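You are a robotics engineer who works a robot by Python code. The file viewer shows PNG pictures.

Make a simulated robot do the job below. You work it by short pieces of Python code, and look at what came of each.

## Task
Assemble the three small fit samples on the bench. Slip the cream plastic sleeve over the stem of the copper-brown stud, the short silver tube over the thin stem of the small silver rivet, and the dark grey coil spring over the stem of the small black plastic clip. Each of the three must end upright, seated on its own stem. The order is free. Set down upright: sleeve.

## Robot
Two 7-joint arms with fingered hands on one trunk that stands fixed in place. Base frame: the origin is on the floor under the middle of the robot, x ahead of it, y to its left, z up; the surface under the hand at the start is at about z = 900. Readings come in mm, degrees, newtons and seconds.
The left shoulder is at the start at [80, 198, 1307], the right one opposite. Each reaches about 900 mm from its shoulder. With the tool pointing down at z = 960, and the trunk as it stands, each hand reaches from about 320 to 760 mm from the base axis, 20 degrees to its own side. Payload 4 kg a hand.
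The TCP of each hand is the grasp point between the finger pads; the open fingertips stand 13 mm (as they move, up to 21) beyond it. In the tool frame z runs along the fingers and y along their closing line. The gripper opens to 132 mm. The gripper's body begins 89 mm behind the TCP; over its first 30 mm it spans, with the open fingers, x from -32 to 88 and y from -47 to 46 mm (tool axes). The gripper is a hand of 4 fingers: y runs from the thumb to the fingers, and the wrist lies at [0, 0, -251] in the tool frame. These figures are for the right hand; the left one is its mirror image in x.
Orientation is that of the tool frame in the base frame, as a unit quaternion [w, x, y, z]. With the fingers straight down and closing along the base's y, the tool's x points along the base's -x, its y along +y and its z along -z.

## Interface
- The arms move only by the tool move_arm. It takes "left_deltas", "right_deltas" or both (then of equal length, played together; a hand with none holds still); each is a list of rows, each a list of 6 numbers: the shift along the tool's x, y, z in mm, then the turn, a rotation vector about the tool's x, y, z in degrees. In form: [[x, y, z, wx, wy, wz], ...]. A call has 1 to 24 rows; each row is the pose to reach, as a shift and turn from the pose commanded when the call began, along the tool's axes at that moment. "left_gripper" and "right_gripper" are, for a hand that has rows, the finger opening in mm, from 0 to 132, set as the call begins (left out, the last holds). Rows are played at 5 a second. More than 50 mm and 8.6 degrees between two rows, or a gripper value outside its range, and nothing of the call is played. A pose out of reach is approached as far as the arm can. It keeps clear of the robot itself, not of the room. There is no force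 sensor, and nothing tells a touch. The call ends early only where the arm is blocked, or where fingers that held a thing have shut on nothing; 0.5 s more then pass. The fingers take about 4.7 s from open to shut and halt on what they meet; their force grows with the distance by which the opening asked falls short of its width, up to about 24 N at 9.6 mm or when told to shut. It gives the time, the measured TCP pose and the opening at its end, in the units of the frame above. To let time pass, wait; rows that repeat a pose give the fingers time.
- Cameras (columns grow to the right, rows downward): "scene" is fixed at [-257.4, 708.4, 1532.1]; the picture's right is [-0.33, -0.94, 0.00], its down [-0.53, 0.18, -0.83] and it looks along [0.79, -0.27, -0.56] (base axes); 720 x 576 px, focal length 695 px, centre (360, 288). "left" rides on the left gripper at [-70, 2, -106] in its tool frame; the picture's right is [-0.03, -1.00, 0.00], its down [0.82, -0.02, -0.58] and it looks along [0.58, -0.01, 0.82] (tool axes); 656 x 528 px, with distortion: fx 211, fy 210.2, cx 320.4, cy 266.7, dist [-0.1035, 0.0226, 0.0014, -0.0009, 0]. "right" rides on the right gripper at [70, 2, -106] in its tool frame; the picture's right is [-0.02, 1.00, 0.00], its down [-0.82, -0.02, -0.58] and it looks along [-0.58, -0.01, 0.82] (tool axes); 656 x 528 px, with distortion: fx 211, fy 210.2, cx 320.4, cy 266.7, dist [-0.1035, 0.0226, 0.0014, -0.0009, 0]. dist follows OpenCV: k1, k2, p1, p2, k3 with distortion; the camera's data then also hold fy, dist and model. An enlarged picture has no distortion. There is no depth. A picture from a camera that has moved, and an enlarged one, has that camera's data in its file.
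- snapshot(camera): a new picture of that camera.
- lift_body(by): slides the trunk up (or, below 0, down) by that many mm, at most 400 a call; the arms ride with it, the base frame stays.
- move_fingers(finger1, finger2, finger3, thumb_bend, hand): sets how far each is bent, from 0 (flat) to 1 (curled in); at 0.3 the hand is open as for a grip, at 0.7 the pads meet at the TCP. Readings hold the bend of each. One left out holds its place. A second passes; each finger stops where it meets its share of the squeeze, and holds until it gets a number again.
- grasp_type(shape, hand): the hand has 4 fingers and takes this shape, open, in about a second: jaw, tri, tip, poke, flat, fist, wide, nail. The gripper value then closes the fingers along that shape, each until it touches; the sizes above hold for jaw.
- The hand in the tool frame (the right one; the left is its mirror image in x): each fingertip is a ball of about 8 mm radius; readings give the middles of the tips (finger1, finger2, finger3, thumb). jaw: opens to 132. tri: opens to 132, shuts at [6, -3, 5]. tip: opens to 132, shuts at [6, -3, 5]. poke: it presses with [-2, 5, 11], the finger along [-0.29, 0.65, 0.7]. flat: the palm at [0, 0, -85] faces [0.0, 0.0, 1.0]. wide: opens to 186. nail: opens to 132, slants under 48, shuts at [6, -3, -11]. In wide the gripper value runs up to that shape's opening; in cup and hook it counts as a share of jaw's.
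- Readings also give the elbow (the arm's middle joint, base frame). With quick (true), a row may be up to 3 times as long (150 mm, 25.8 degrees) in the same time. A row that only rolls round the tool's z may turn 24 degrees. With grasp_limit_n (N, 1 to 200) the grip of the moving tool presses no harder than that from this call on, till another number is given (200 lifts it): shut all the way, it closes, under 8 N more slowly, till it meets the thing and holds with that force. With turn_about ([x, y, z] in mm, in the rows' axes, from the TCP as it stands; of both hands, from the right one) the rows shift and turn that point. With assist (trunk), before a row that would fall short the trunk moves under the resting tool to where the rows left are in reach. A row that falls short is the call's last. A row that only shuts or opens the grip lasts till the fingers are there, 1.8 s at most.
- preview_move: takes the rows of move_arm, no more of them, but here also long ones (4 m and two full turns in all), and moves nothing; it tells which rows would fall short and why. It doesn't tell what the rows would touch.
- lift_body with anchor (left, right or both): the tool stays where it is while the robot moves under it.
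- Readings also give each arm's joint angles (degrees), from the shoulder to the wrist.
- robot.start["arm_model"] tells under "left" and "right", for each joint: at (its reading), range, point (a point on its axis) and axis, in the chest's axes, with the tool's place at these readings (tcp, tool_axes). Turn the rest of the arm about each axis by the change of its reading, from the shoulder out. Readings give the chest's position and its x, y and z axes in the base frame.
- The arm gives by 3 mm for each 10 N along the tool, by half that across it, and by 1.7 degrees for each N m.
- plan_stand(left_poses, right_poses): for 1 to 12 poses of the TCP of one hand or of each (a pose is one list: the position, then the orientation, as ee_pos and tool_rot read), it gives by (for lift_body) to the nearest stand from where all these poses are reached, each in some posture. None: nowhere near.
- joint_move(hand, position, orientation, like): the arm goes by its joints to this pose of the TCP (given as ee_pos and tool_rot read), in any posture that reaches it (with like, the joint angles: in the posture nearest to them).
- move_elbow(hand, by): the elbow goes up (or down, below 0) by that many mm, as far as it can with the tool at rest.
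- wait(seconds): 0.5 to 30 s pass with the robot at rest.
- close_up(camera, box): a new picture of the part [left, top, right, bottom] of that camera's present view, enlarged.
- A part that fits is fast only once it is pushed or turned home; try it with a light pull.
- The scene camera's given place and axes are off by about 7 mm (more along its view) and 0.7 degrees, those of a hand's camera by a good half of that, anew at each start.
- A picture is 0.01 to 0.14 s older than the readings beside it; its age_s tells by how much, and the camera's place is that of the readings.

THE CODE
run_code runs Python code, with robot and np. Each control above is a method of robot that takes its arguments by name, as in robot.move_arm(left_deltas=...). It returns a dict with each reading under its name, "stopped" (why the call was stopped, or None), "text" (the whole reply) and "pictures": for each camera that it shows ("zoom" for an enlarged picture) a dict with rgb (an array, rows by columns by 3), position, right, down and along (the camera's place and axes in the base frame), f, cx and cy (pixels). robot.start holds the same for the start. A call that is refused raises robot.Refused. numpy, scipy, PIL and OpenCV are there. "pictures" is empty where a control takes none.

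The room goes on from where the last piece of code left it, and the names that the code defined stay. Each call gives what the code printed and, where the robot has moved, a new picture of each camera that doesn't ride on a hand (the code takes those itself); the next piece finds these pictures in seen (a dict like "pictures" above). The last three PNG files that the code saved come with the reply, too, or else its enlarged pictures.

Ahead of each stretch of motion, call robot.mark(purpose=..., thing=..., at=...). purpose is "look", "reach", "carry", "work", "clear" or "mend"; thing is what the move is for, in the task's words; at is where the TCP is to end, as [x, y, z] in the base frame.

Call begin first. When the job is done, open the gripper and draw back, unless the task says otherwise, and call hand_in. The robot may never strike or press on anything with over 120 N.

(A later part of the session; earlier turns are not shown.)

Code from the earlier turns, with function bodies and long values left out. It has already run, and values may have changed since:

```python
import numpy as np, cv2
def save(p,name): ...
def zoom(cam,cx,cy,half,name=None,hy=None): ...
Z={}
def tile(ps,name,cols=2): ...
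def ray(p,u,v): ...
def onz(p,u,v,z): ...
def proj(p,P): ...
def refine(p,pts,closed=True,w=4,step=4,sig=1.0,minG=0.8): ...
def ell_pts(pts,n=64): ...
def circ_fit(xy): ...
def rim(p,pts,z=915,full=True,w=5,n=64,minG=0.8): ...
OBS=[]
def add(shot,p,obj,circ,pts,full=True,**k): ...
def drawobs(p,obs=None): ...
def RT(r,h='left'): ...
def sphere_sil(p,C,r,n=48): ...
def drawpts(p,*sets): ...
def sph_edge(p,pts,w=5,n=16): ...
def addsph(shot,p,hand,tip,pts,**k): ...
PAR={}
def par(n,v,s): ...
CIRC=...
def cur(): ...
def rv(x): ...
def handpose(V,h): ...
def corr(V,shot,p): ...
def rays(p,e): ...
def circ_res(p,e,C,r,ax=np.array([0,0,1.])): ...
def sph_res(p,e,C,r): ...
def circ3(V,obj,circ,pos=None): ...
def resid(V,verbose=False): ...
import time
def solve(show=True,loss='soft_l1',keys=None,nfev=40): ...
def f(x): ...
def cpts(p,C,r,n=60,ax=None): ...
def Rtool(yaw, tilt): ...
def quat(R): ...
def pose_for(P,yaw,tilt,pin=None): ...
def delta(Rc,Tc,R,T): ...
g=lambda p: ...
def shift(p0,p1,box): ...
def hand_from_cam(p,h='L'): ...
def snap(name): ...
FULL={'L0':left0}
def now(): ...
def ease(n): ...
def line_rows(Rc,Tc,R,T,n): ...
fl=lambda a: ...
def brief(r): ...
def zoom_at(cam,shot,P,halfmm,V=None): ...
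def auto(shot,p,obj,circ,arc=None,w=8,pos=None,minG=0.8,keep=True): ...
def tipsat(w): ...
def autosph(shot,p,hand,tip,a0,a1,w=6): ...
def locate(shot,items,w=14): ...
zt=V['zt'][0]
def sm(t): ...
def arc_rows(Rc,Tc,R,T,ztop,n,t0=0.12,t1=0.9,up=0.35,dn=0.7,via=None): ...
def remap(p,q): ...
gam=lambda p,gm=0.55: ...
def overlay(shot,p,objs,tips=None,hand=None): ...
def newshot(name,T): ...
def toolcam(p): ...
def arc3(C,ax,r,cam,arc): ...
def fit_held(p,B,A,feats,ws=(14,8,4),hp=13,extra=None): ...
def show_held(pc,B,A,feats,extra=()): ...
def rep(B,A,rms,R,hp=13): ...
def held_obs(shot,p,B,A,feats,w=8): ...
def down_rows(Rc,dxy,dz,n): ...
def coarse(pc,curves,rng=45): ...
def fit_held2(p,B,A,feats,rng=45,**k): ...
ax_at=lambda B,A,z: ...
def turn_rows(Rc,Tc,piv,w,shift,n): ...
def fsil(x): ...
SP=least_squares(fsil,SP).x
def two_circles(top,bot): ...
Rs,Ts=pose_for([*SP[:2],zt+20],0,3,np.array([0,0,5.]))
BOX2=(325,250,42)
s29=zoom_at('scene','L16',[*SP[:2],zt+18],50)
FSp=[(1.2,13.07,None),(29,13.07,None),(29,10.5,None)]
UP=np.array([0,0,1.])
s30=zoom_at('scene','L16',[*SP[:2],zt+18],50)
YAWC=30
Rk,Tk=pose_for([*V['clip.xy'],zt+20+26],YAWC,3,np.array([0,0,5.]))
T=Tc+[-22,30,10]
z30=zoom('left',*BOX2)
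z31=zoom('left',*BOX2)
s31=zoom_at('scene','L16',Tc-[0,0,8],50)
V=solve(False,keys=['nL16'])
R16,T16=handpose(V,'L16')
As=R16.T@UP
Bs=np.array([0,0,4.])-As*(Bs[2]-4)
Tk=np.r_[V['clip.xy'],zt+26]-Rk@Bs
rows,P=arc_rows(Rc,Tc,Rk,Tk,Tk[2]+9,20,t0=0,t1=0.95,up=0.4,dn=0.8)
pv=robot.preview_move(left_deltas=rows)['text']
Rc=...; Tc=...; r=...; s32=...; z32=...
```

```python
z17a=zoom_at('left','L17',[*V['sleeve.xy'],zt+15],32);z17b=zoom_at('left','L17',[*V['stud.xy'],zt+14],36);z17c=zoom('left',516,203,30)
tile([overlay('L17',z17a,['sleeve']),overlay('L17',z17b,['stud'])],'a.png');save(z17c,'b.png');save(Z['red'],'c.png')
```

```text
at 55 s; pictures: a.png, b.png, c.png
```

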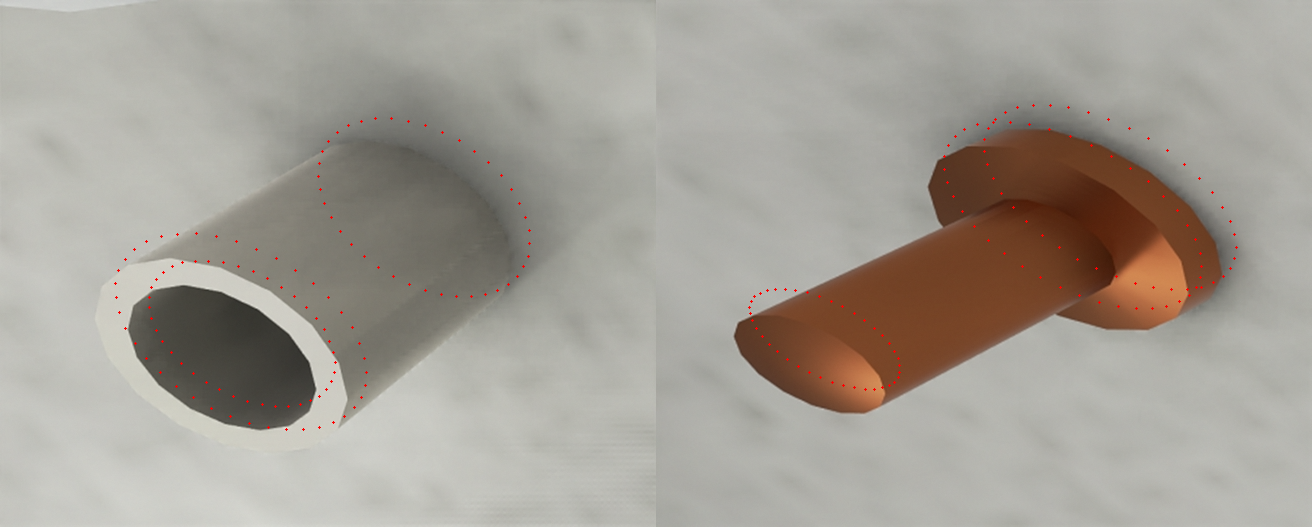

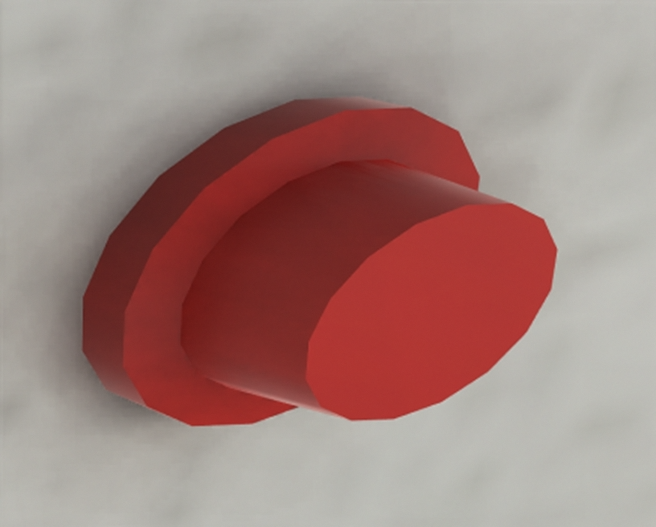

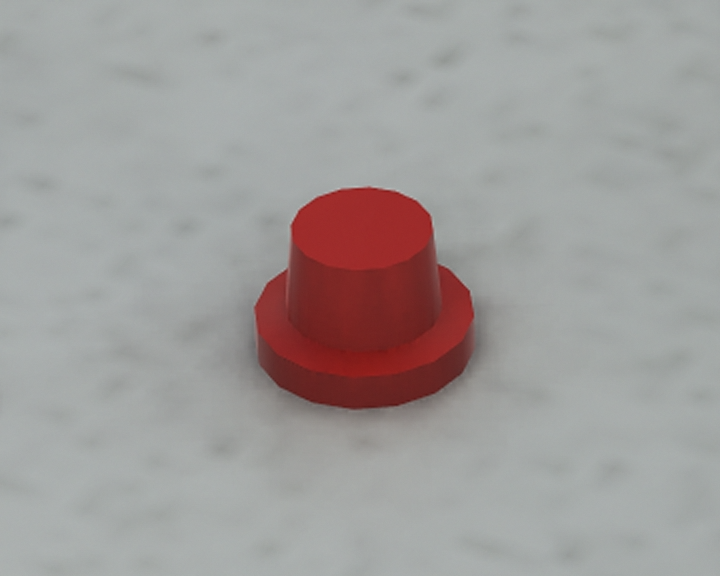

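```python
CIRC['red','top']=('r',9,'h',18);CIRC['red','fbot']=('R',14,None,0)
par('red.xy',[562,470],100);par('red.r',9,10);par('red.h',18,20);par('red.R',14,10)
add('S',Z['red'],'red','top',[(291,230),(360,270),(433,228),(365,187)])
add('S',Z['red'],'red','fbot',[(262,368),(310,402),(360,408),(430,394),(468,362)],full=False)
add('L17',z17c,'red','top',[(306,370),(350,420),(490,370),(557,250),(505,203),(390,245)])
add('L17',z17c,'red','fbot',[(84,350),(85,295),(160,175),(290,101),(345,97)],full=False)
add('L17',z17a,'sleeve','hole',[(128,325),(183,285),(290,338),(316,390),(260,430),(170,390)])
add('L17',z17a,'sleeve','top',[(140,262),(172,259),(270,290),(335,362),(347,400)],full=False)
add('L17',z17b,'stud','top',[(78,336),(105,316),(190,345),(230,392),(208,413),(125,388)],w=4)
add('L17',z17b,'stud','fbot',[(350,131),(392,130),(480,168),(545,225),(564,275)],full=False)
PAR['nL17'][0][:3]=0
V=solve(False,keys=['nL17','red.xy','red.r','red.h','red.R'])
t=time.time();V=solve();print(time.time()-t)
zt=V['zt'][0]
Rc,Tc=handpose(V,'L17');off=Tc+Rc@Bs-[*V['clip.xy'],zt];print('spring bottom rel clip',off.round(2),np.degrees((Rc@As)[:2]))
pc=corr(V,'S',s32);save(show_held(pc,Tc+Rc@Bs,Rc@As,FSp,[cpts(pc,*circ3(V,'clip','fbot'))]),'b.png')
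save(show_held(toolcam(z32),Bs,As,FSp+[(1.2,10.5,None)]),'a.png')
```

```text
S stud top rms 0.62 | S stud ftop rms 0.67 | S stud fbot rms 0.69 | S sleeve top rms 0.61 | S sleeve hole rms 0.45 | S sleeve bot rms 2.00 | S clip fbot rms 0.50 | S clip ftop rms 0.45 | S clip ftop rms 0.40 | S rivet top rms 0.22 | S rivet fbot rms 0.55 | S tube hole rms 0.19 | S tube sh rms 0.41 | S tube bot rms 1.00 | L0 rivet top rms 0.33 | L0 rivet fsh rms 0.76 | L0 rivet fbot rms 1.94 | L0 tube hole rms 0.34 | L0 tube sh rms 0.51 | L0 tube bot rms 0.65 | R0 tube hole rms 0.53 | R0 tube sh rms 0.56 | R0 tube bot rms 0.75 | L0 sleeve hole rms 0.23 | L0 sleeve bot rms 0.35 | L0 stud top rms 0.48 | L0 clip fbot rms 0.29 | L1 tube sh rms 0.82 | L1 tube bot rms 0.88 | L1 rivet top rms 0.48 | L1 rivet fsh rms 0.87 | L1 clip fbot rms 0.62 | L3 tube sh rms 0.65 | L3 tube bot rms 0.55 | L5 rivet top rms 0.27 | L5 rivet fsh rms 0.48 | S tube hole rms 0.29 | S tube sh rms 0.71 | L6 tube sh rms 0.72 | L6 tube bot rms 0.61 | L7 tube sh rms 0.93 | L7 tube bot rms 0.52 | L8 tube sh rms 1.27 | L8 tube bot rms 0.78 | L9 rivet fsh rms 0.68 | L9 rivet top rms 0.40 | L10 rivet fsh rms 0.66 | L10 rivet top rms 0.55 | L11 rivet top rms 0.59 | S rivet fbot rms 0.54 | L13 rivet top rms 1.12 | S red top rms 0.60 | S red fbot rms 0.42 | L17 red top rms 0.68 | L17 red fbot rms 0.88 | L17 sleeve hole rms 0.45 | L17 sleeve top rms 0.59 | L17 stud top rms 0.52 | L17 stud fbot rms 0.57 | S clip [-0.   0.1] | L0 clip [-0.7 -0.6] | L0 tip rms 2.19 | L0 tip rms 3.27 | L0 tip rms 2.61 | L0 tip rms 3.28 | S tip rms 2.16 | S tip rms 1.18 | S tip rms 1.49 | S tip rms 1.67 | L1 tip rms 1.59 | L1 tip rms 1.01 | L1 tip rms 0.87 | L1 tip rms 1.28 | S tip rms 1.44 | S tip rms 1.10 | S tip rms 0.89 | S tip rms 1.27 | S tip rms 1.04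 | S tip rms 0.70 | S tip rms 0.74 | S tip rms 1.25 | S tip rms 1.71 | S tip rms 1.51 | 
iters 4
S [ 7.31  3.46  0.03 -0.14  0.28 -0.41] +- [1.26 0.53 1.15 0.02 0.06 0.04]
Lm [-3.33  3.13 -7.52 -0.4   0.14 -0.05] +- [0.11 0.15 0.15 0.05 0.04 0.04]
Rm [-0.88 -2.18  9.63 -0.04 -0.31 -0.11] +- [1.1  1.17 1.06 0.18 0.22 0.26]
nL0 [ 0.07  0.23  0.18 -0.14  0.02 -0.02] +- [0.25 0.24 0.24 0.04 0.05 0.06]
nR0 [ 0.21 -0.1  -0.69  0.05 -0.01  0.01] +- [0.77 0.77 0.77 0.11 0.11 0.12]
zt [901.05] +- [0.24]
rf [8.16] +- [0.05]
stud.xy [308.19 777.03] +- [0.67 0.65]
sleeve.xy [367.36 706.6 ] +- [0.58 0.57]
clip.xy [454.79 592.44] +- [0.46 0.44]
spring.xy [707.77 132.97] +- [100. 100.]
rivet.xy [756.48 309.06] +- [0.25 0.24]
tube.xy [643.1 205.5] +- [0.25 0.24]
stud.r [5.93] +- [0.01]
stud.h [27.95] +- [0.04]
stud.R [11.82] +- [0.02]
stud.hf [4.05] +- [0.05]
sleeve.R [11.85] +- [0.02]
sleeve.h [29.97] +- [0.04]
sleeve.r [8.79] +- [0.02]
clip.R [10.84] +- [0.04]
clip.hf [2.03] +- [0.11]
clip.h [20.83] +- [0.09]
rivet.r [3.49] +- [0.01]
rivet.h [17.97] +- [0.06]
rivet.R [8.99] +- [0.03]
rivet.Rs [7.88] +- [0.01]
rivet.hs [3.05] +- [0.07]
tube.r [5.85] +- [0.01]
tube.h [20.04] +- [0.06]
tube.R [9.85] +- [0.01]
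tube.hs [18.01] +- [0.06]
tube.Rb [9.85] +- [0.02]
nL1 [-0.19 -1.03  0.47 -0.14 -0.04  0.08] +- [0.25 0.25 0.26 0.05 0.06 0.06]
nL3 [ 0.72  0.13 -0.51 -0.01  0.02 -0.01] +- [0.25 0.24 0.27 0.11 0.1  0.12]
nL5 [-1.38  0.45  0.8  -0.02  0.02 -0.01] +- [0.25 0.25 0.29 0.1  0.1  0.12]
tube2.xy [673.68 248.36] +- [0.24 0.23]
nL6 [ 0.28  0.25  0.54 -0.01 -0.06  0.01] +- [0.24 0.24 0.29 0.11 0.1  0.12]
nL7 [ 0.94 -0.11 -0.45 -0.01  0.12 -0.  ] +- [0.24 0.23 0.26 0.1  0.09 0.12]
nL8 [-0.12  1.38  0.57 -0.04 -0.05  0.  ] +- [0.24 0.23 0.26 0.1  0.09 0.12]
nL9 [ 0.06  0.07 -0.59 -0.04  0.02  0.01] +- [0.24 0.26 0.34 0.08 0.08 0.12]
nL10 [-0.74 -0.37  0.55  0.12  0.09 -0.02] +- [0.24 0.24 0.24 0.09 0.1  0.12]
nL11 [-0.87 -0.26  0.98 -0.2  -0.06  0.05] +- [0.24 0.24 0.24 0.11 0.11 0.12]
nL12 [ 0.  0. -0. -0. -0. -0.] +- [3.   3.   3.   0.12 0.12 0.12]
nR2 [ 0.  0. -0. -0.  0. -0.] +- [3.   3.   3.   0.12 0.12 0.12]
nL13 [ 0.81  0.5  -0.82 -0.04 -0.01  0.02] +- [0.26 0.26 0.25 0.12 0.12 0.12]
rivet2.xy [758.   306.31] +- [0.26 0.25]
nL14 [-0. -0. -0.  0. -0. -0.] +- [0.8  0.8  0.8  0.12 0.12 0.12]
nL15 [ 0.  0. -0. -0. -0.  0.] +- [0.8  0.8  0.8  0.12 0.12 0.12]
nL16 [-0.56 -0.36 -0.47 -0.03 -0.    0.04] +- [0.63 0.44 0.46 0.12 0.12 0.12]
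nL17 [ 0.89 -0.63 -0.49 -0.09 -0.01 -0.  ] +- [0.45 0.46 0.24 0.04 0.09 0.06]
red.xy [560.46 469.86] +- [0.34 0.32]
red.r [8.89] +- [0.02]
red.h [18.01] +- [0.09]
red.R [13.74] +- [0.08]
6.871910333633423
spring bottom rel clip [ 3.62 -1.15 25.31] [-0.13901012  0.16059454]
at 55 s; pictures: b.png, a.png
```

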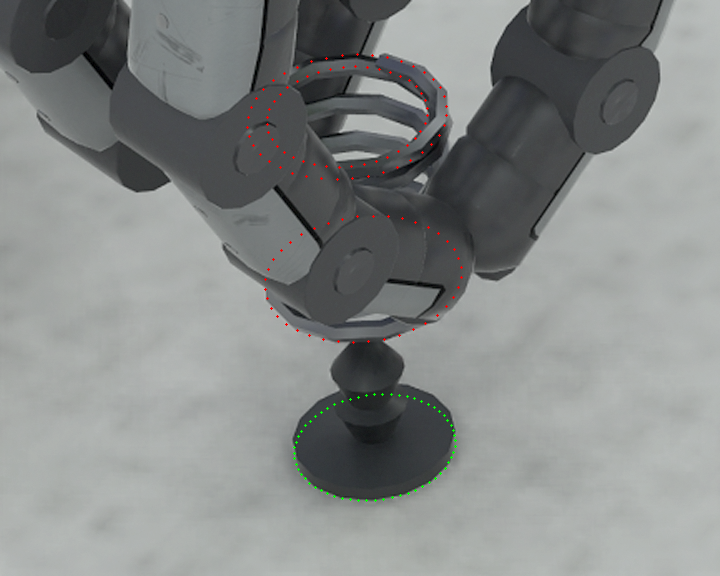

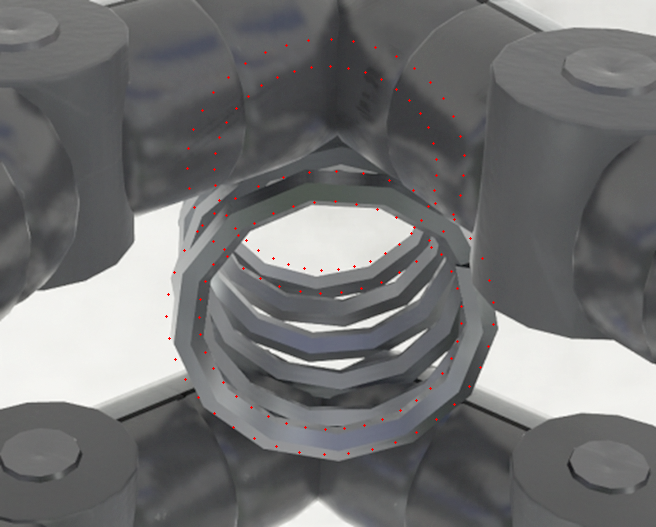

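```python
def auto_obj(shot,p,obj,feats,pos=None,rng=50):
    V=cur();pc=corr(V,shot,p);cs=[circ3(V,obj,c,pos) for c,_ in feats]
    cv=[proj(pc,arc3(C,UP,r,pc['position'],arc)) for (C,r),(_,arc) in zip(cs,feats)]
    du,dv=coarse(pc,cv,rng)
    for q,(c,_) in zip(cv,feats):
        OBS.append(dict(shot=shot,p=p,obj=obj,circ=c,pos=pos,e=refine(p,q+[du,dv],closed=False,w=6)))
LM={'sleeve':[('hole',(0,355))],'stud':[('top',(0,355)),('fbot',(-60,60))],'red':[('top',(0,355)),('fbot',(-60,60))]}
def fix(shot,T,objs):
    newshot(shot,T);n0=len(OBS)
    for o in objs: auto_obj(shot,zoom_at('left',shot,[*cur()[o+'.xy'],zt+14],36),o,LM[o])
    V=solve(False,keys=['n'+shot])
    print([(o['obj'],round(float(np.sqrt((circ_res(corr(V,shot,o['p']),o['e'],*circ3(V,o['obj'],o['circ']))**2).mean())),2)) for o in OBS[n0:]])
    return handpose(V,shot)
dz=9-off[2];T=Tc+np.r_[-off[:2],dz]
rows=[fl(np.r_[Rc.T@np.r_[-off[:2]*sm((i+1)/3),dz*s],0,0,0]) for i,s in enumerate(ease(7))]
r=robot.move_arm(left_deltas=rows);z33=zoom('left',*BOX2);print(shift(z32,z33,(170,170,500,460)))
s33=zoom_at('scene','L17',[*V['clip.xy'],zt+20],40)
Rc,Tc=fix('L18',T,['sleeve','stud','red']);V=cur()
off=Tc+Rc@Bs-[*V['clip.xy'],zt];print('spring bottom rel clip',off.round(2),np.degrees((Rc@As)[:2]))
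pc=corr(V,'S',s33);save(show_held(pc,Tc+Rc@Bs,Rc@As,FSp,[cpts(pc,*circ3(V,'clip','fbot'))]),'b.png');save(gam(overlay('L18',z33,['clip']),.7),'a.png')
```

```text
(0, 0, 0.9255107045173645)
[('sleeve', 0.45), ('stud', 0.95), ('stud', 0.54), ('red', 0.98), ('red', 0.62)]
spring bottom rel clip [-1.59 -0.74  8.91] [-0.16493307  0.17306078]
at 57 s; pictures: scene, b.png, a.png
```

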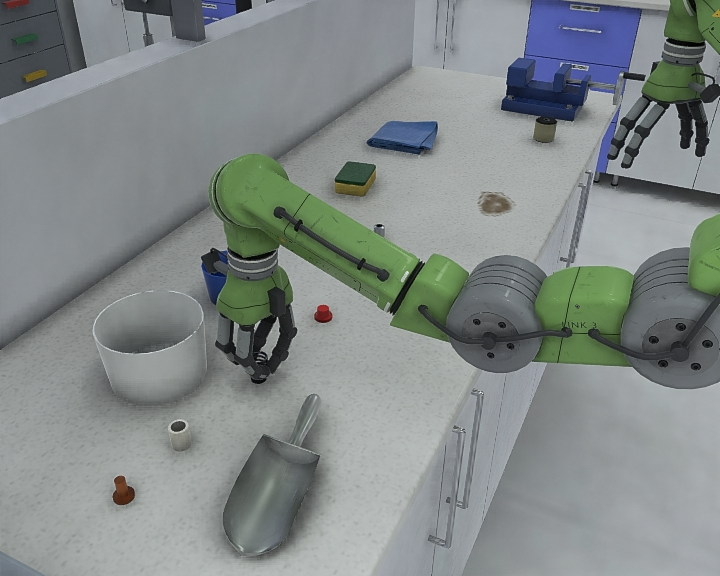

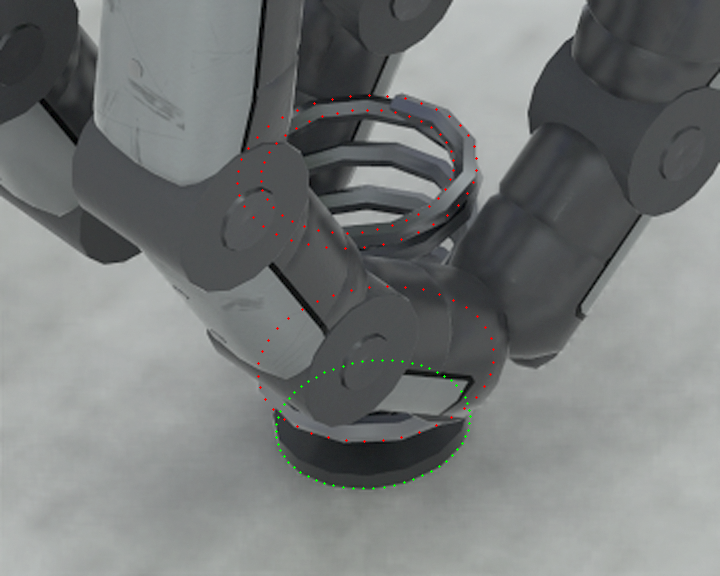

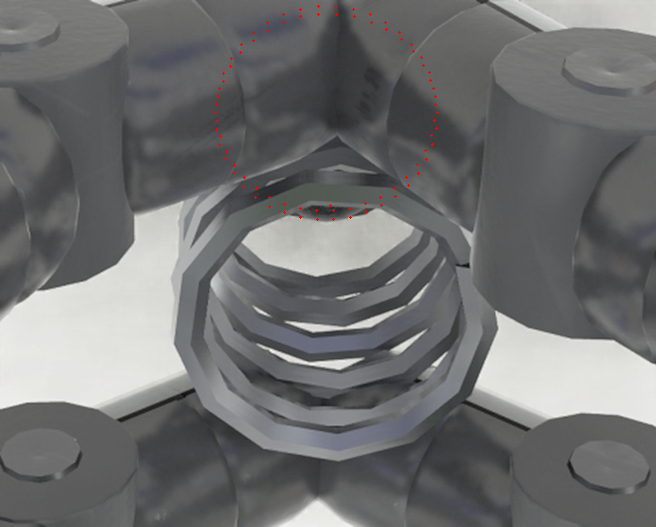

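```python
dz=2.6-off[2];T=Tc+np.r_[-off[:2],dz]
rows=[fl(np.r_[Rc.T@np.r_[-off[:2]*sm((i+1)/2),dz*s],0,0,0]) for i,s in enumerate(ease(5))]
r=robot.move_arm(left_deltas=rows);z34=zoom('left',*BOX2);print(shift(z33,z34,(170,170,500,460)))
s34=zoom_at('scene','L17',[*V['clip.xy'],zt+20],40);brief(r)
Rc,Tc=fix('L19',T,['sleeve','stud','red']);V=cur()
off=Tc+Rc@Bs-[*V['clip.xy'],zt];print('spring bottom rel clip',off.round(2),np.degrees((Rc@As)[:2]))
pc=corr(V,'S',s34);save(show_held(pc,Tc+Rc@Bs,Rc@As,FSp,[cpts(pc,*circ3(V,'clip','fbot'))]),'b.png');save(gam(overlay('L19',z34,['clip']),.7),'a.png')
```

```text
(0, 0, 0.6456294059753418)
time: 58.1
left_ee_pos: [454.4, 593.7, 927.1]
left_tool_rot: [0.024, -0.257, 0.966, 0.008]
left_gripper_width: 0.5
left_shape: tip
left_bend: [0.71, 0.71, 0.71, 0.71]
left_fingertips: [[-17.5, 6.8, 4.0], [17.8, 6.3, 4.4], [17.8, -6.8, 3.5], [-19.4, -5.8, 3.9]]
left_joint angles: [47.1, 23.6, 38.3, 49.1, 128.1, 138.3, -159.7]
left_elbow: [235.5, 368.7, 1108.6]
left joints allow a turn about the tool's z of: [20.0, -340.0]
trunk travel left (down, up): [-712.0, 128.0]
chest position: [4.5, 2.5, 1305.9] 
stopped: None
[('sleeve', 0.39), ('stud', 0.91), ('stud', 0.67), ('red', 1.1), ('red', 0.61)]
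spring bottom rel clip [ 0.58 -0.21  2.86] [-0.16251071  0.1278078 ]
at 58 s; pictures: scene, b.png, a.png
```

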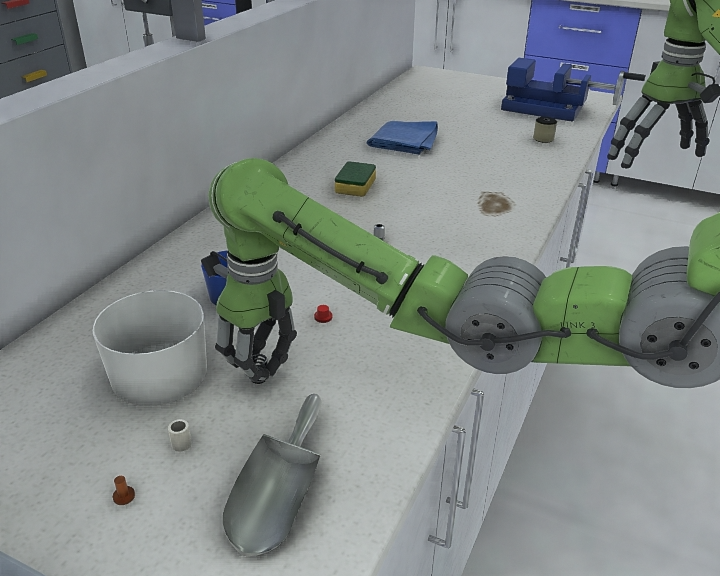

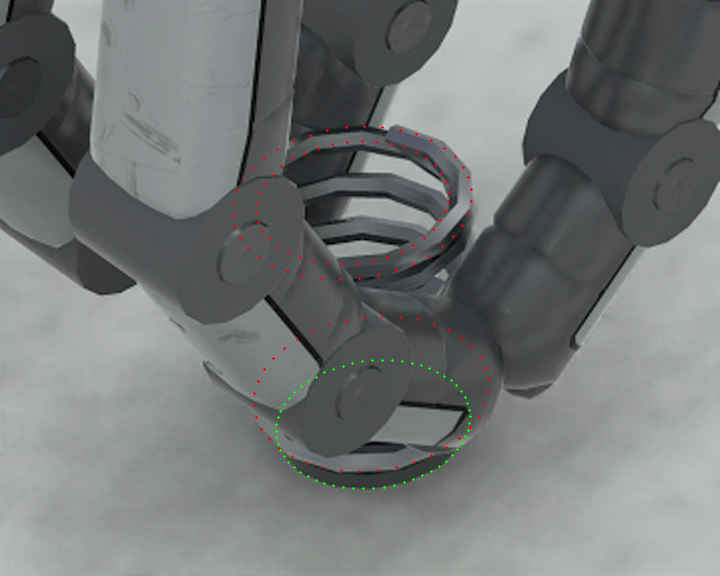

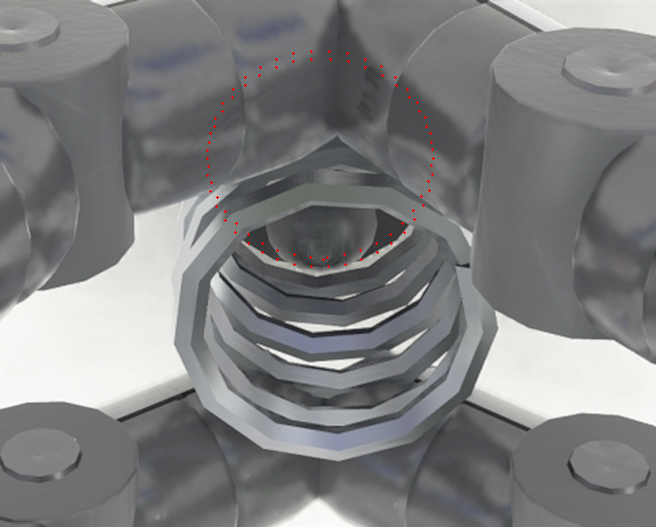

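```python
T=Tc+[-0.4,0.15,-1.0]
r=robot.move_arm(left_deltas=line_rows(Rc,Tc,Rc,T,1));z35=zoom('left',*BOX2);print(shift(z34,z35,(170,300,500,460)))
Tc=T.copy();T=Tc+[0,0,32]
robot.mark(purpose='clear',thing='dark grey coil spring',at=fl(T))
r=robot.move_arm(left_deltas=[[0]*6]+line_rows(Rc,Tc,Rc,T,5),left_gripper=38,grasp_limit_n=200);brief(r)
s35=zoom_at('scene','L17',[*V['clip.xy'],zt+20],40)
Rc,Tc=fix('L20',T,['sleeve','stud','red']);V=cur()
z36=zoom_at('left','L20',[*V['clip.xy'],zt+15],28)
save(show_held(corr(V,'S',s35),np.r_[V['clip.xy'],zt+2],UP,FSp),'b.png');save(show_held(corr(V,'L20',z36),np.r_[V['clip.xy'],zt+2],UP,FSp),'a.png')
```

```text
(0, 0, 0.998561441898346)
time: 60.8
left_ee_pos: [455.2, 593.5, 957.7]
left_tool_rot: [0.024, -0.257, 0.966, 0.008]
left_gripper_width: 38.2
left_shape: tip
left_bend: [0.58, 0.59, 0.59, 0.58]
left_fingertips: [[-18.8, 27.8, 4.8], [18.1, 27.2, 4.5], [18.1, -27.4, 5.4], [-19.0, -27.1, 4.8]]
left_joint angles: [47.2, 23.8, 43.6, 46.5, 123.8, 144.1, -164.1]
left_elbow: [242.0, 372.3, 1119.5]
left joints allow a turn about the tool's z of: [20.0, -350.0]
trunk travel left (down, up): [-712.0, 128.0]
chest position: [4.4, 2.4, 1305.9] 
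stopped: None
[('sleeve', 0.39), ('stud', 0.96), ('stud', 0.65), ('red', 0.88), ('red', 0.59)]
at 61 s; pictures: scene, b.png, a.png
```

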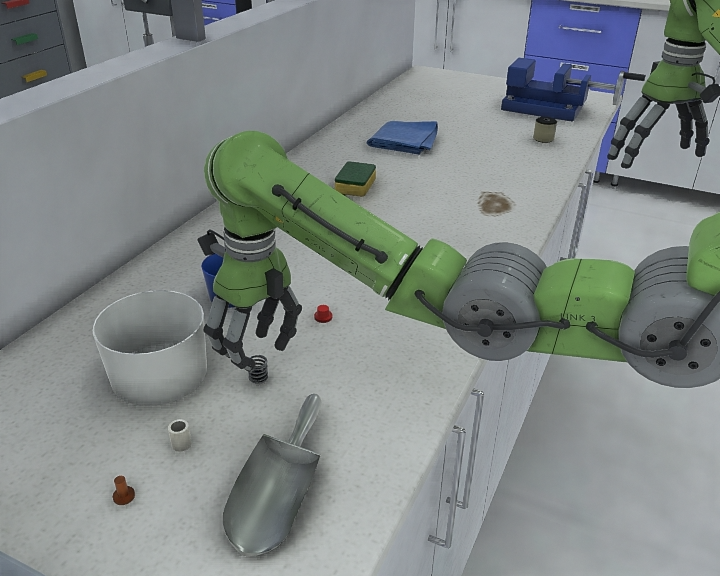

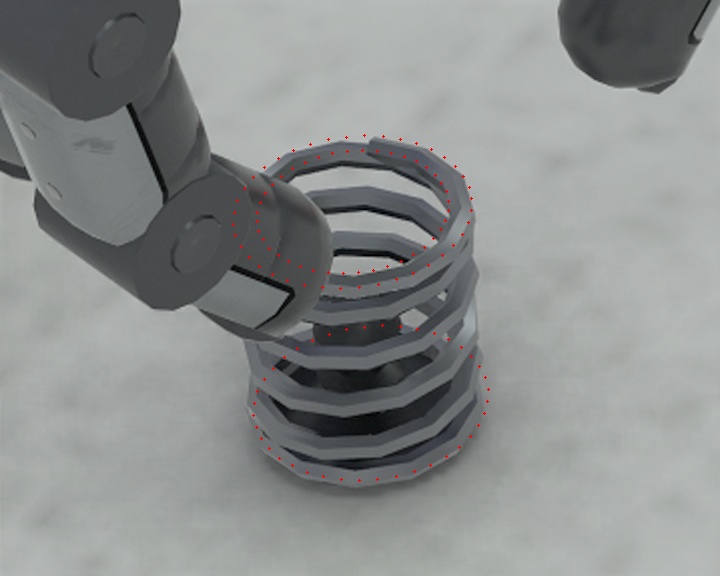

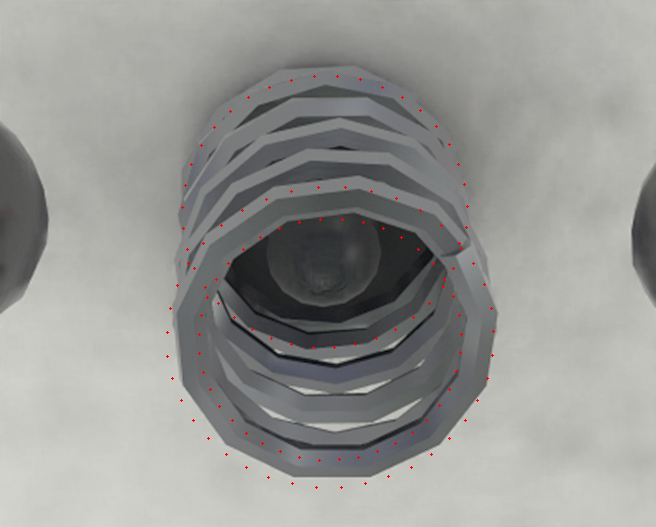

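```python
def phase(o):
    V=cur();pc=corr(V,o['shot'],o['p']);C,r=circ3(V,o['obj'],o['circ'],o.get('pos'));D=rays(pc,o['e']);X=pc['position']+D*((C[2]-pc['position'][2])/D[:,2])[:,None]-C
    a=np.arctan2(X[:,1],X[:,0]);rr=np.linalg.norm(X[:,:2],axis=1);return np.degrees(np.angle(((rr-rr.mean())*np.exp(16j*a)).sum()))/16%22.5
ph=[phase(o) for o in OBS if o['obj']=='sleeve' and o['circ']=='hole'];print(np.round(ph,1))
YAWS=float(np.median(ph));YAWS+=22.5*np.ceil((42-YAWS)/22.5);print(YAWS)
PG=np.array([-18.2,0,5.8])
Rv,Tv=pose_for([*V['sleeve.xy'],zt+45],YAWS,0,PG)
rows,P=arc_rows(Rc,Tc,Rv,Tv,Tc[2]+6,12,t0=0,t1=0.95,up=0.3,dn=0.7,via=[-14,-12])
# clearance of the finger knuckles to the bowl along the way
cl=[]
for row in rows:
    Rr_=Rc@rv(row[3:]);Tr_=Tc+Rc@row[:3]
    cl.append(min(np.linalg.norm((Tr_+Rr_@[sx*18,sy*64,-40])[:2]-[511,719])-69-12 for sx in(-1,1) for sy in(-1,0,1)))
print(np.round(cl))
R2,T2=pose_for([*V['stud.xy'],zt+55],YAWS,0,PG)
print(robot.preview_move(left_deltas=rows+[delta(Rc,Tc,Rv,Tv-[0,0,25]),delta(Rc,Tc,R2,T2),delta(Rc,Tc,R2,T2-[0,0,31])])['text'])
```

```text
[7.1 6.9 7.  7.1 7.  7.1]
52.04996309976715
[18. 25. 35. 47. 49. 52. 48. 40. 33. 28. 26. 26.]
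every row is in reach
left fingertips at the last pose, as now bent (base frame): [[286.0, 795.0, 923.0], [264.0, 767.0, 923.0], [307.0, 734.0, 923.0], [329.0, 763.0, 923.0]]
at 61 s; pictures: scene
```

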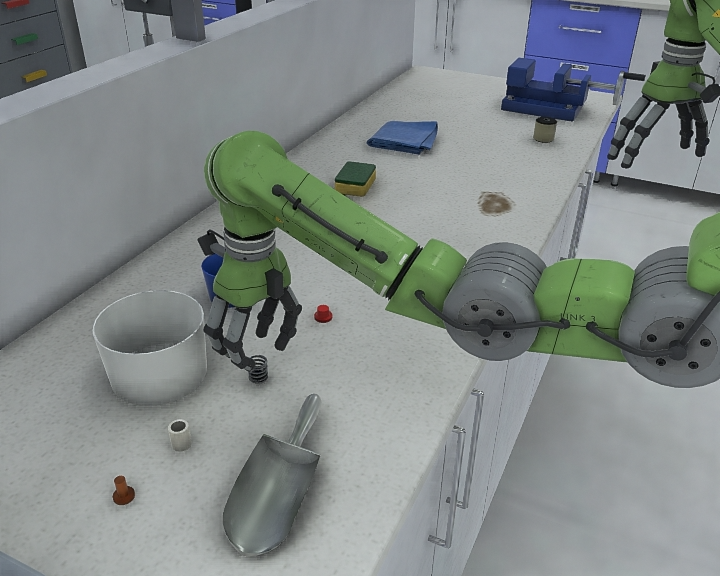

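```python
robot.mark(purpose='reach',thing='cream plastic sleeve',at=fl(Tv-[0,0,25]))
r=robot.move_arm(left_deltas=rows);brief(r)
Rc,Tc=fix('L21',Tv,['sleeve','stud']);V=cur()
off=Tc+Rc@PG-[*V['sleeve.xy'],zt];print('pinch rel sleeve',off.round(2),np.round(delta(Rc,Tc,Rv,Tv),2))
z37=zoom('left',325,205,44)
save(overlay('L21',z37,['sleeve'],tipsat(38)[[0,3]]),'a.png');save(FULL['L21'],'b.png')
```

```text
time: 63.8
left_ee_pos: [356.0, 693.4, 949.8]
left_tool_rot: [-0.002, -0.439, 0.899, -0.001]
left_gripper_width: 38.2
left_shape: tip
left_bend: [0.58, 0.59, 0.59, 0.58]
left_fingertips: [[-18.8, 27.8, 4.8], [18.1, 27.2, 4.5], [18.1, -27.4, 5.4], [-19.0, -27.1, 4.8]]
left_joint angles: [61.1, 34.8, 33.3, 40.9, 126.0, 140.1, -153.1]
left_elbow: [206.8, 428.4, 1137.6]
left joints allow a turn about the tool's z of: [30.0, -330.0]
trunk travel left (down, up): [-715.0, 125.0]
chest position: [4.0, 2.8, 1305.9] 
stopped: None
[('sleeve', 0.47), ('stud', 1.09), ('stud', 1.97)]
pinch rel sleeve [ 0.5  -1.18 44.32] [-0.6   1.1  -0.62 -0.12 -0.19 -0.03]
at 64 s; pictures: scene, a.png, b.png
```

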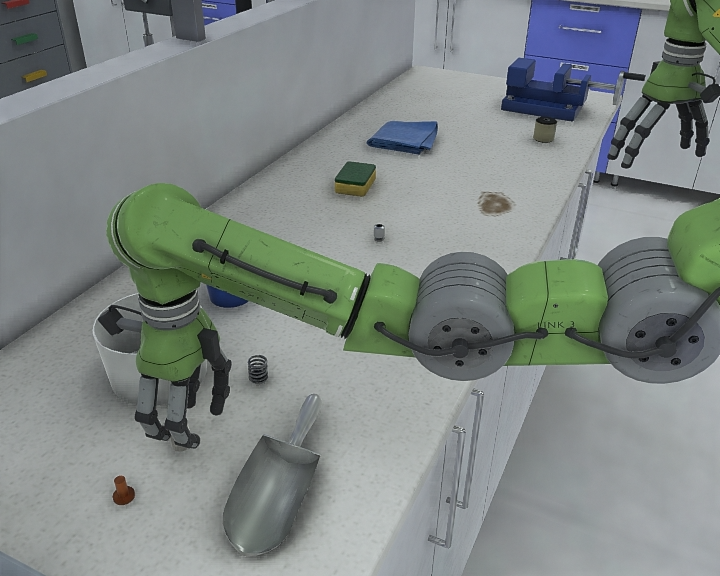

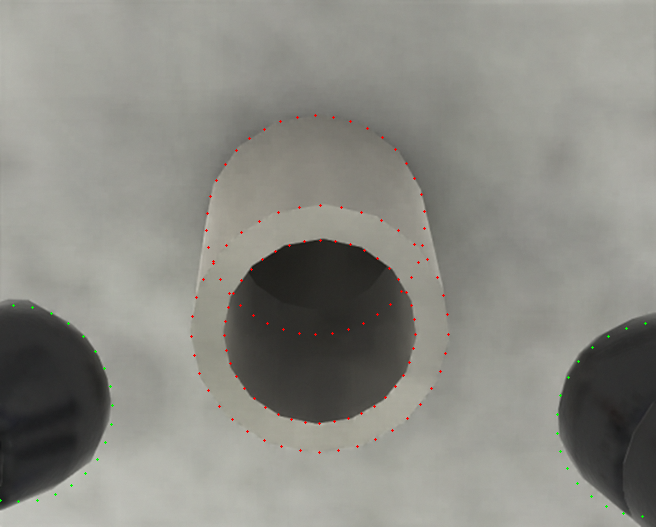

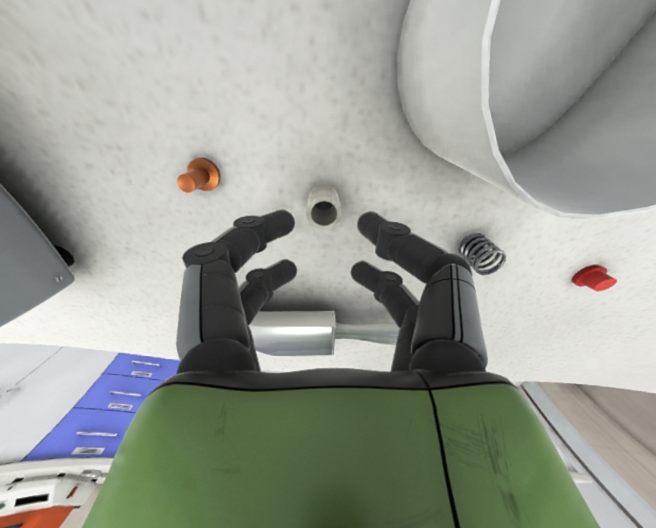

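```python
dz=21-off[2];T=Tc+np.r_[-off[:2],dz]
rows=[fl(np.r_[Rc.T@np.r_[-off[:2]*sm((i+1)/3),dz*s],0,0,0]) for i,s in enumerate(ease(6))]
r=robot.move_arm(left_deltas=rows,left_gripper=32);brief(r)
BOX3=(325,221,42)
z38=zoom('left',*BOX3);Rc,_=now();Tc=T.copy()
FV=[(29.97,8.79,(0,355)),(29.97,11.85,(-60,60)),(0,11.85,(-55,55))]
B,A,e=fit_held2(z38,Rc.T@(np.r_[V['sleeve.xy'],zt]-Tc),Rc.T@UP,FV,hp=21);rep(B,A,e,Rc,21)
print('axis at pad height',ax_at(B,A,5.8).round(2))
save(show_held(toolcam(z38),B,A,FV),'a.png')
```

```text
time: 65.3
left_ee_pos: [355.1, 696.3, 926.2]
left_tool_rot: [-0.002, -0.439, 0.899, -0.001]
left_gripper_width: 32.0
left_shape: tip
left_bend: [0.6, 0.6, 0.6, 0.61]
left_fingertips: [[-18.4, 24.3, 5.7], [18.0, 24.2, 5.2], [18.1, -24.7, 5.6], [-18.0, -24.1, 4.8]]
left_joint angles: [61.2, 35.3, 29.2, 41.8, 129.5, 135.3, -149.8]
left_elbow: [207.1, 429.2, 1130.3]
left joints allow a turn about the tool's z of: [30.0, -330.0]
trunk travel left (down, up): [-715.0, 125.0]
chest position: [4.1, 3.0, 1305.9] 
stopped: None
grip pt (tool) [-17.41  -1.79   5.88] bottom [-17.44  -1.78  26.88] lean xy deg [-0.03  0.25] rms 0.77
axis at pad height [-17.41  -1.79   5.8 ]
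at 65 s; pictures: scene, a.png
```

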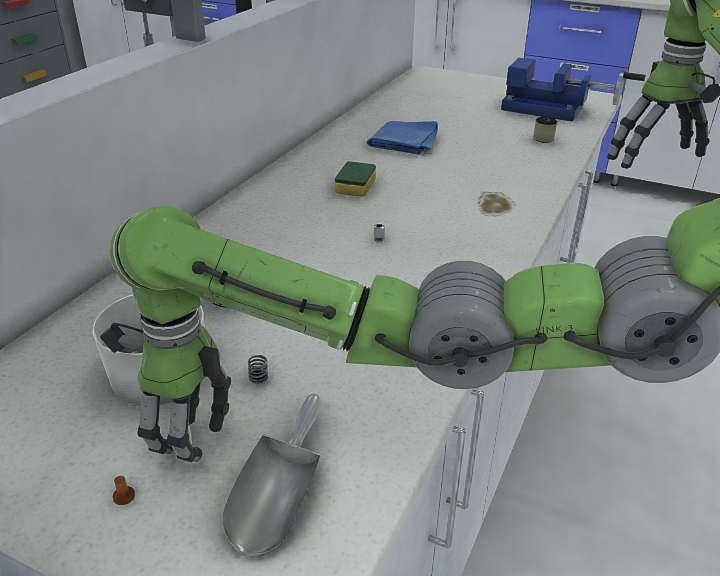

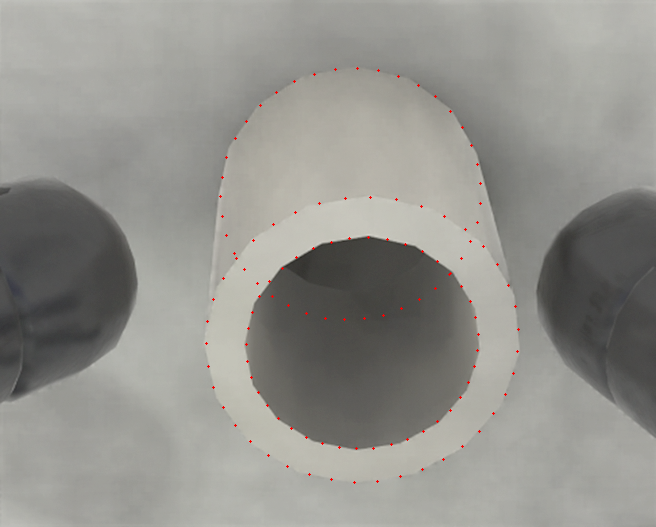

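```python
r=robot.move_arm(left_deltas=[[0.75,-1.6,0,0,0,0]])
z39=zoom('left',*BOX3);B,A,e=fit_held2(z39,B-[0.75,-1.6,0],A,FV,hp=21);rep(B,A,e,Rc,21)
q=ax_at(B,A,5.8)
if abs(q[0]+18.15)<0.5 and abs(q[1])<1.3:
    Bpre=B.copy()
    r=robot.move_arm(left_deltas=[[0]*6],left_gripper=0,grasp_limit_n=4);z40=zoom('left',*BOX3);brief(r)
    B,A,e=fit_held2(z40,B,A,FV,hp=21,rng=30);rep(B,A,e,Rc,21)
    tile([show_held(toolcam(z39),B,A,FV),show_held(toolcam(z40),B,A,FV)],'a.png')
```

```text
grip pt (tool) [-17.17  -0.13   5.67] bottom [-17.2   -0.12  26.67] lean xy deg [-0.    0.26] rms 0.78
at 66 s; pictures: scene, 302_zoom.png
```

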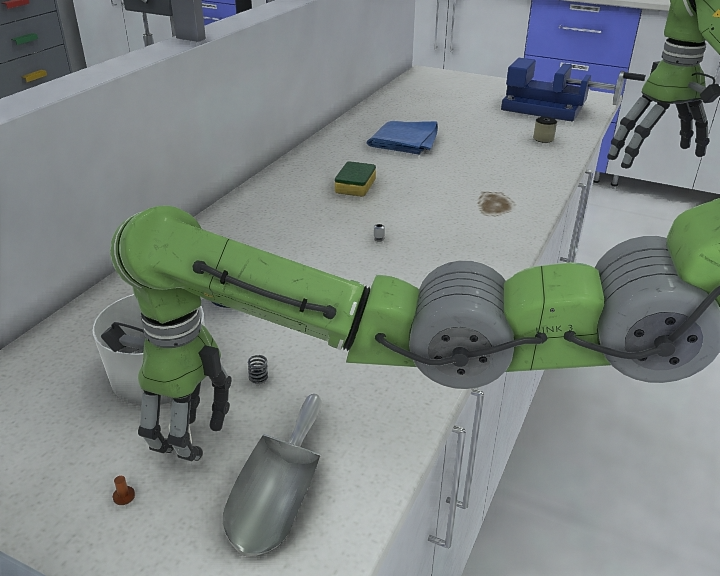

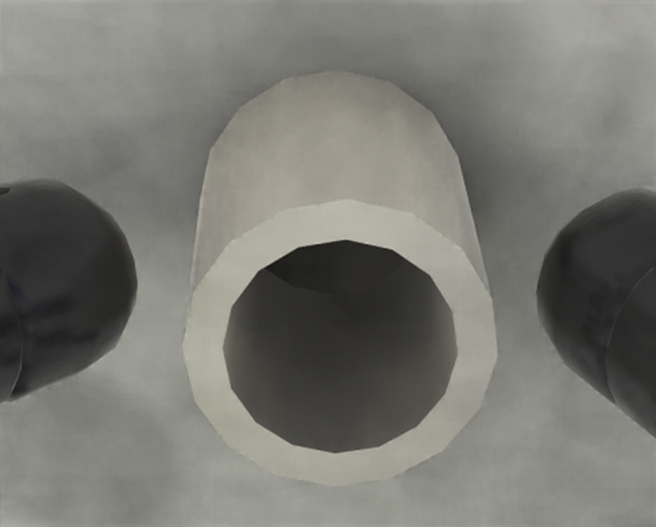

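```python
r=robot.move_arm(left_deltas=[[1.0,0,0,0,0,0]])
z39=zoom('left',*BOX3);B,A,e=fit_held2(z39,B-[1,0,0],A,FV,hp=21);rep(B,A,e,Rc,21)
q=ax_at(B,A,5.8)
if abs(q[0]+18.1)<0.65 and abs(q[1])<1.3:
    Bpre=B.copy()
    r=robot.move_arm(left_deltas=[[0]*6],left_gripper=0,grasp_limit_n=4);z40=zoom('left',*BOX3);brief(r)
    B,A,e=fit_held2(z40,B,A,FV,hp=21,rng=30);rep(B,A,e,Rc,21)
    tile([show_held(toolcam(z39),B,A,FV),show_held(toolcam(z40),B,A,FV)],'a.png')
```

```text
grip pt (tool) [-19.1    0.19   5.25] bottom [-19.12   0.21  26.25] lean xy deg [0.03 0.27] rms 0.77
at 66 s; pictures: scene, 305_zoom.png
```

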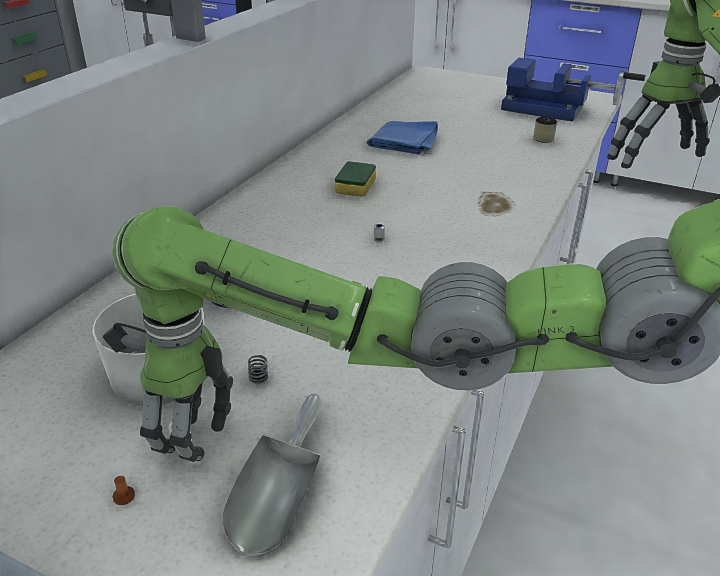

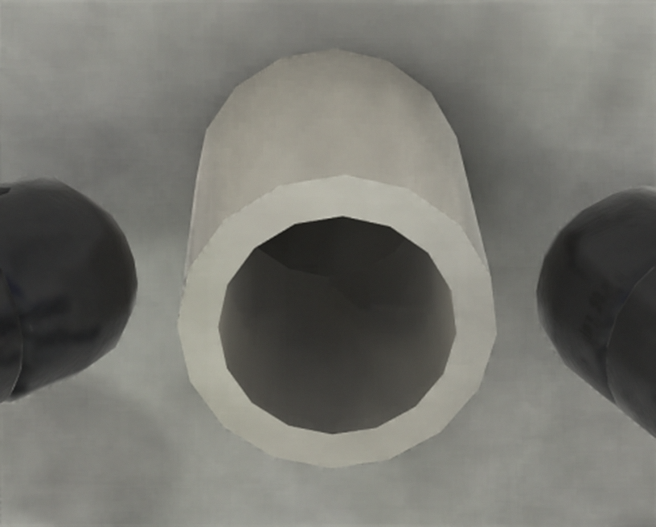

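```python
Bpre=B.copy()
r=robot.move_arm(left_deltas=[[-0.6,0,0,0,0,0]]*2,left_gripper=0,grasp_limit_n=4);z40=zoom('left',*BOX3);brief(r)
B,A,e=fit_held2(z40,B+[0.6,0,0],A,FV,hp=21,rng=30);rep(B,A,e,Rc,21)
z41=zoom('left',*BOX3);B,A,e=fit_held2(z41,B,A,FV,hp=21,rng=30);rep(B,A,e,Rc,21)
tile([gam(z40,.7),show_held(toolcam(z41),B,A,FV)],'a.png');save(robot.snapshot(camera='left')['pictures']['left'],'b.png')
```

```text
time: 68.3
left_ee_pos: [355.6, 693.8, 925.9]
left_tool_rot: [-0.002, -0.439, 0.899, -0.001]
left_gripper_width: 12.3
left_shape: tip
left_bend: [0.64, 0.71, 0.71, 0.64]
left_fingertips: [[-17.7, 16.8, 4.5], [18.0, 5.8, 4.1], [18.1, -6.6, 3.9], [-18.5, -16.6, 5.2]]
left_joint angles: [61.1, 34.7, 29.7, 42.2, 129.3, 135.6, -149.9]
left_elbow: [205.6, 429.2, 1125.6]
left joints allow a turn about the tool's z of: [30.0, -330.0]
trunk travel left (down, up): [-715.0, 125.0]
chest position: [4.1, 3.0, 1305.9] 
stopped: None
grip pt (tool) [-18.51   0.28   5.21] bottom [-18.27   0.36  26.21] lean xy deg [0.58 0.73] rms 0.83
grip pt (tool) [-18.51   0.28   5.22] bottom [-18.27   0.36  26.22] lean xy deg [0.58 0.72] rms 0.84
at 68 s; pictures: scene, a.png, b.png
```

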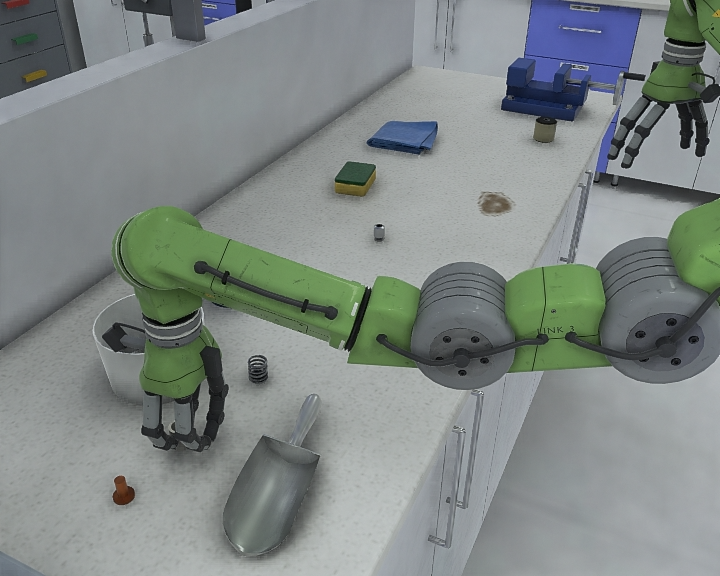

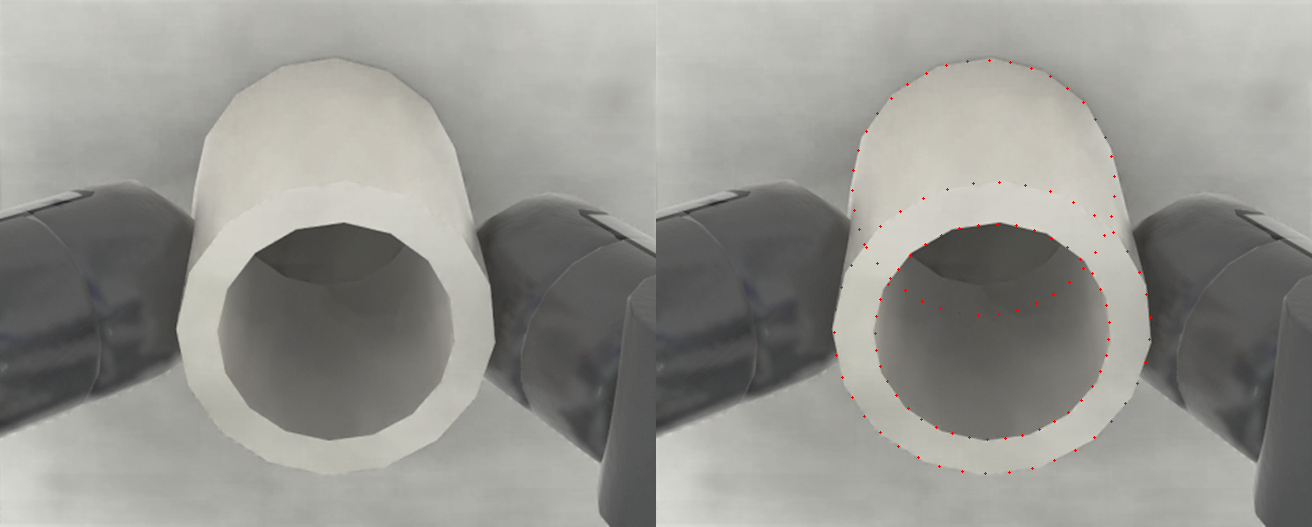

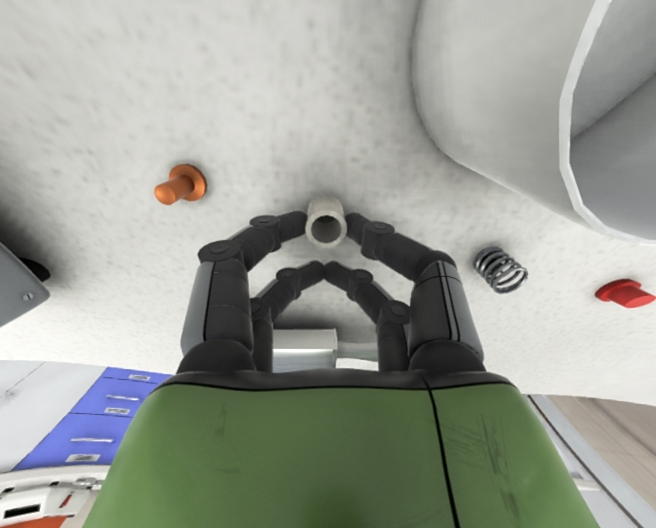

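```python
Rc,_=now();Tc=np.r_[V['sleeve.xy'],zt]-Rc@B
Tg=np.r_[V['stud.xy'],zt+32]-Rc@B
robot.mark(purpose='carry',thing='cream plastic sleeve',at=fl(Tg-[0,0,28]))
T=Tc+np.r_[(Tg-Tc)[:2]*0.2,8]
rows,P=arc_rows(Rc,Tc,Rc,T,T[2],6,t0=0.2,t1=1,up=0.8)
r=robot.move_arm(left_deltas=rows);z42=zoom('left',*BOX3);brief(r)
B,A,e=fit_held2(z42,B,A,FV,hp=21,rng=30);rep(B,A,e,Rc,21)
Rc,Tc=fix('L22',T,['stud','red']);V=cur();print((Tc-T).round(2))
tile([gam(z41,.7),show_held(toolcam(z42),B,A,FV)],'a.png')
```

```text
time: 69.8
left_ee_pos: [343.1, 707.9, 935.0]
left_tool_rot: [-0.002, -0.439, 0.899, -0.001]
left_gripper_width: 12.4
left_shape: tip
left_bend: [0.64, 0.71, 0.71, 0.64]
left_fingertips: [[-18.9, 18.5, 5.2], [18.0, 5.8, 4.1], [18.1, -6.6, 3.9], [-18.5, -16.6, 5.2]]
left_joint angles: [62.9, 37.1, 29.0, 40.2, 129.5, 135.3, -151.4]
left_elbow: [204.5, 435.4, 1134.9]
left joints allow a turn about the tool's z of: [30.0, -330.0]
trunk travel left (down, up): [-715.0, 125.0]
chest position: [3.0, 1.5, 1304.6] 
stopped: None
grip pt (tool) [-18.51   0.46   5.25] bottom [-18.29   0.23  26.25] lean xy deg [-0.17  1.1 ] rms 0.88
[('stud', 0.64), ('stud', 0.54), ('red', 1.19), ('red', 0.66)]
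[-0.43 -0.42  0.43]
at 70 s; pictures: scene, a.png
```

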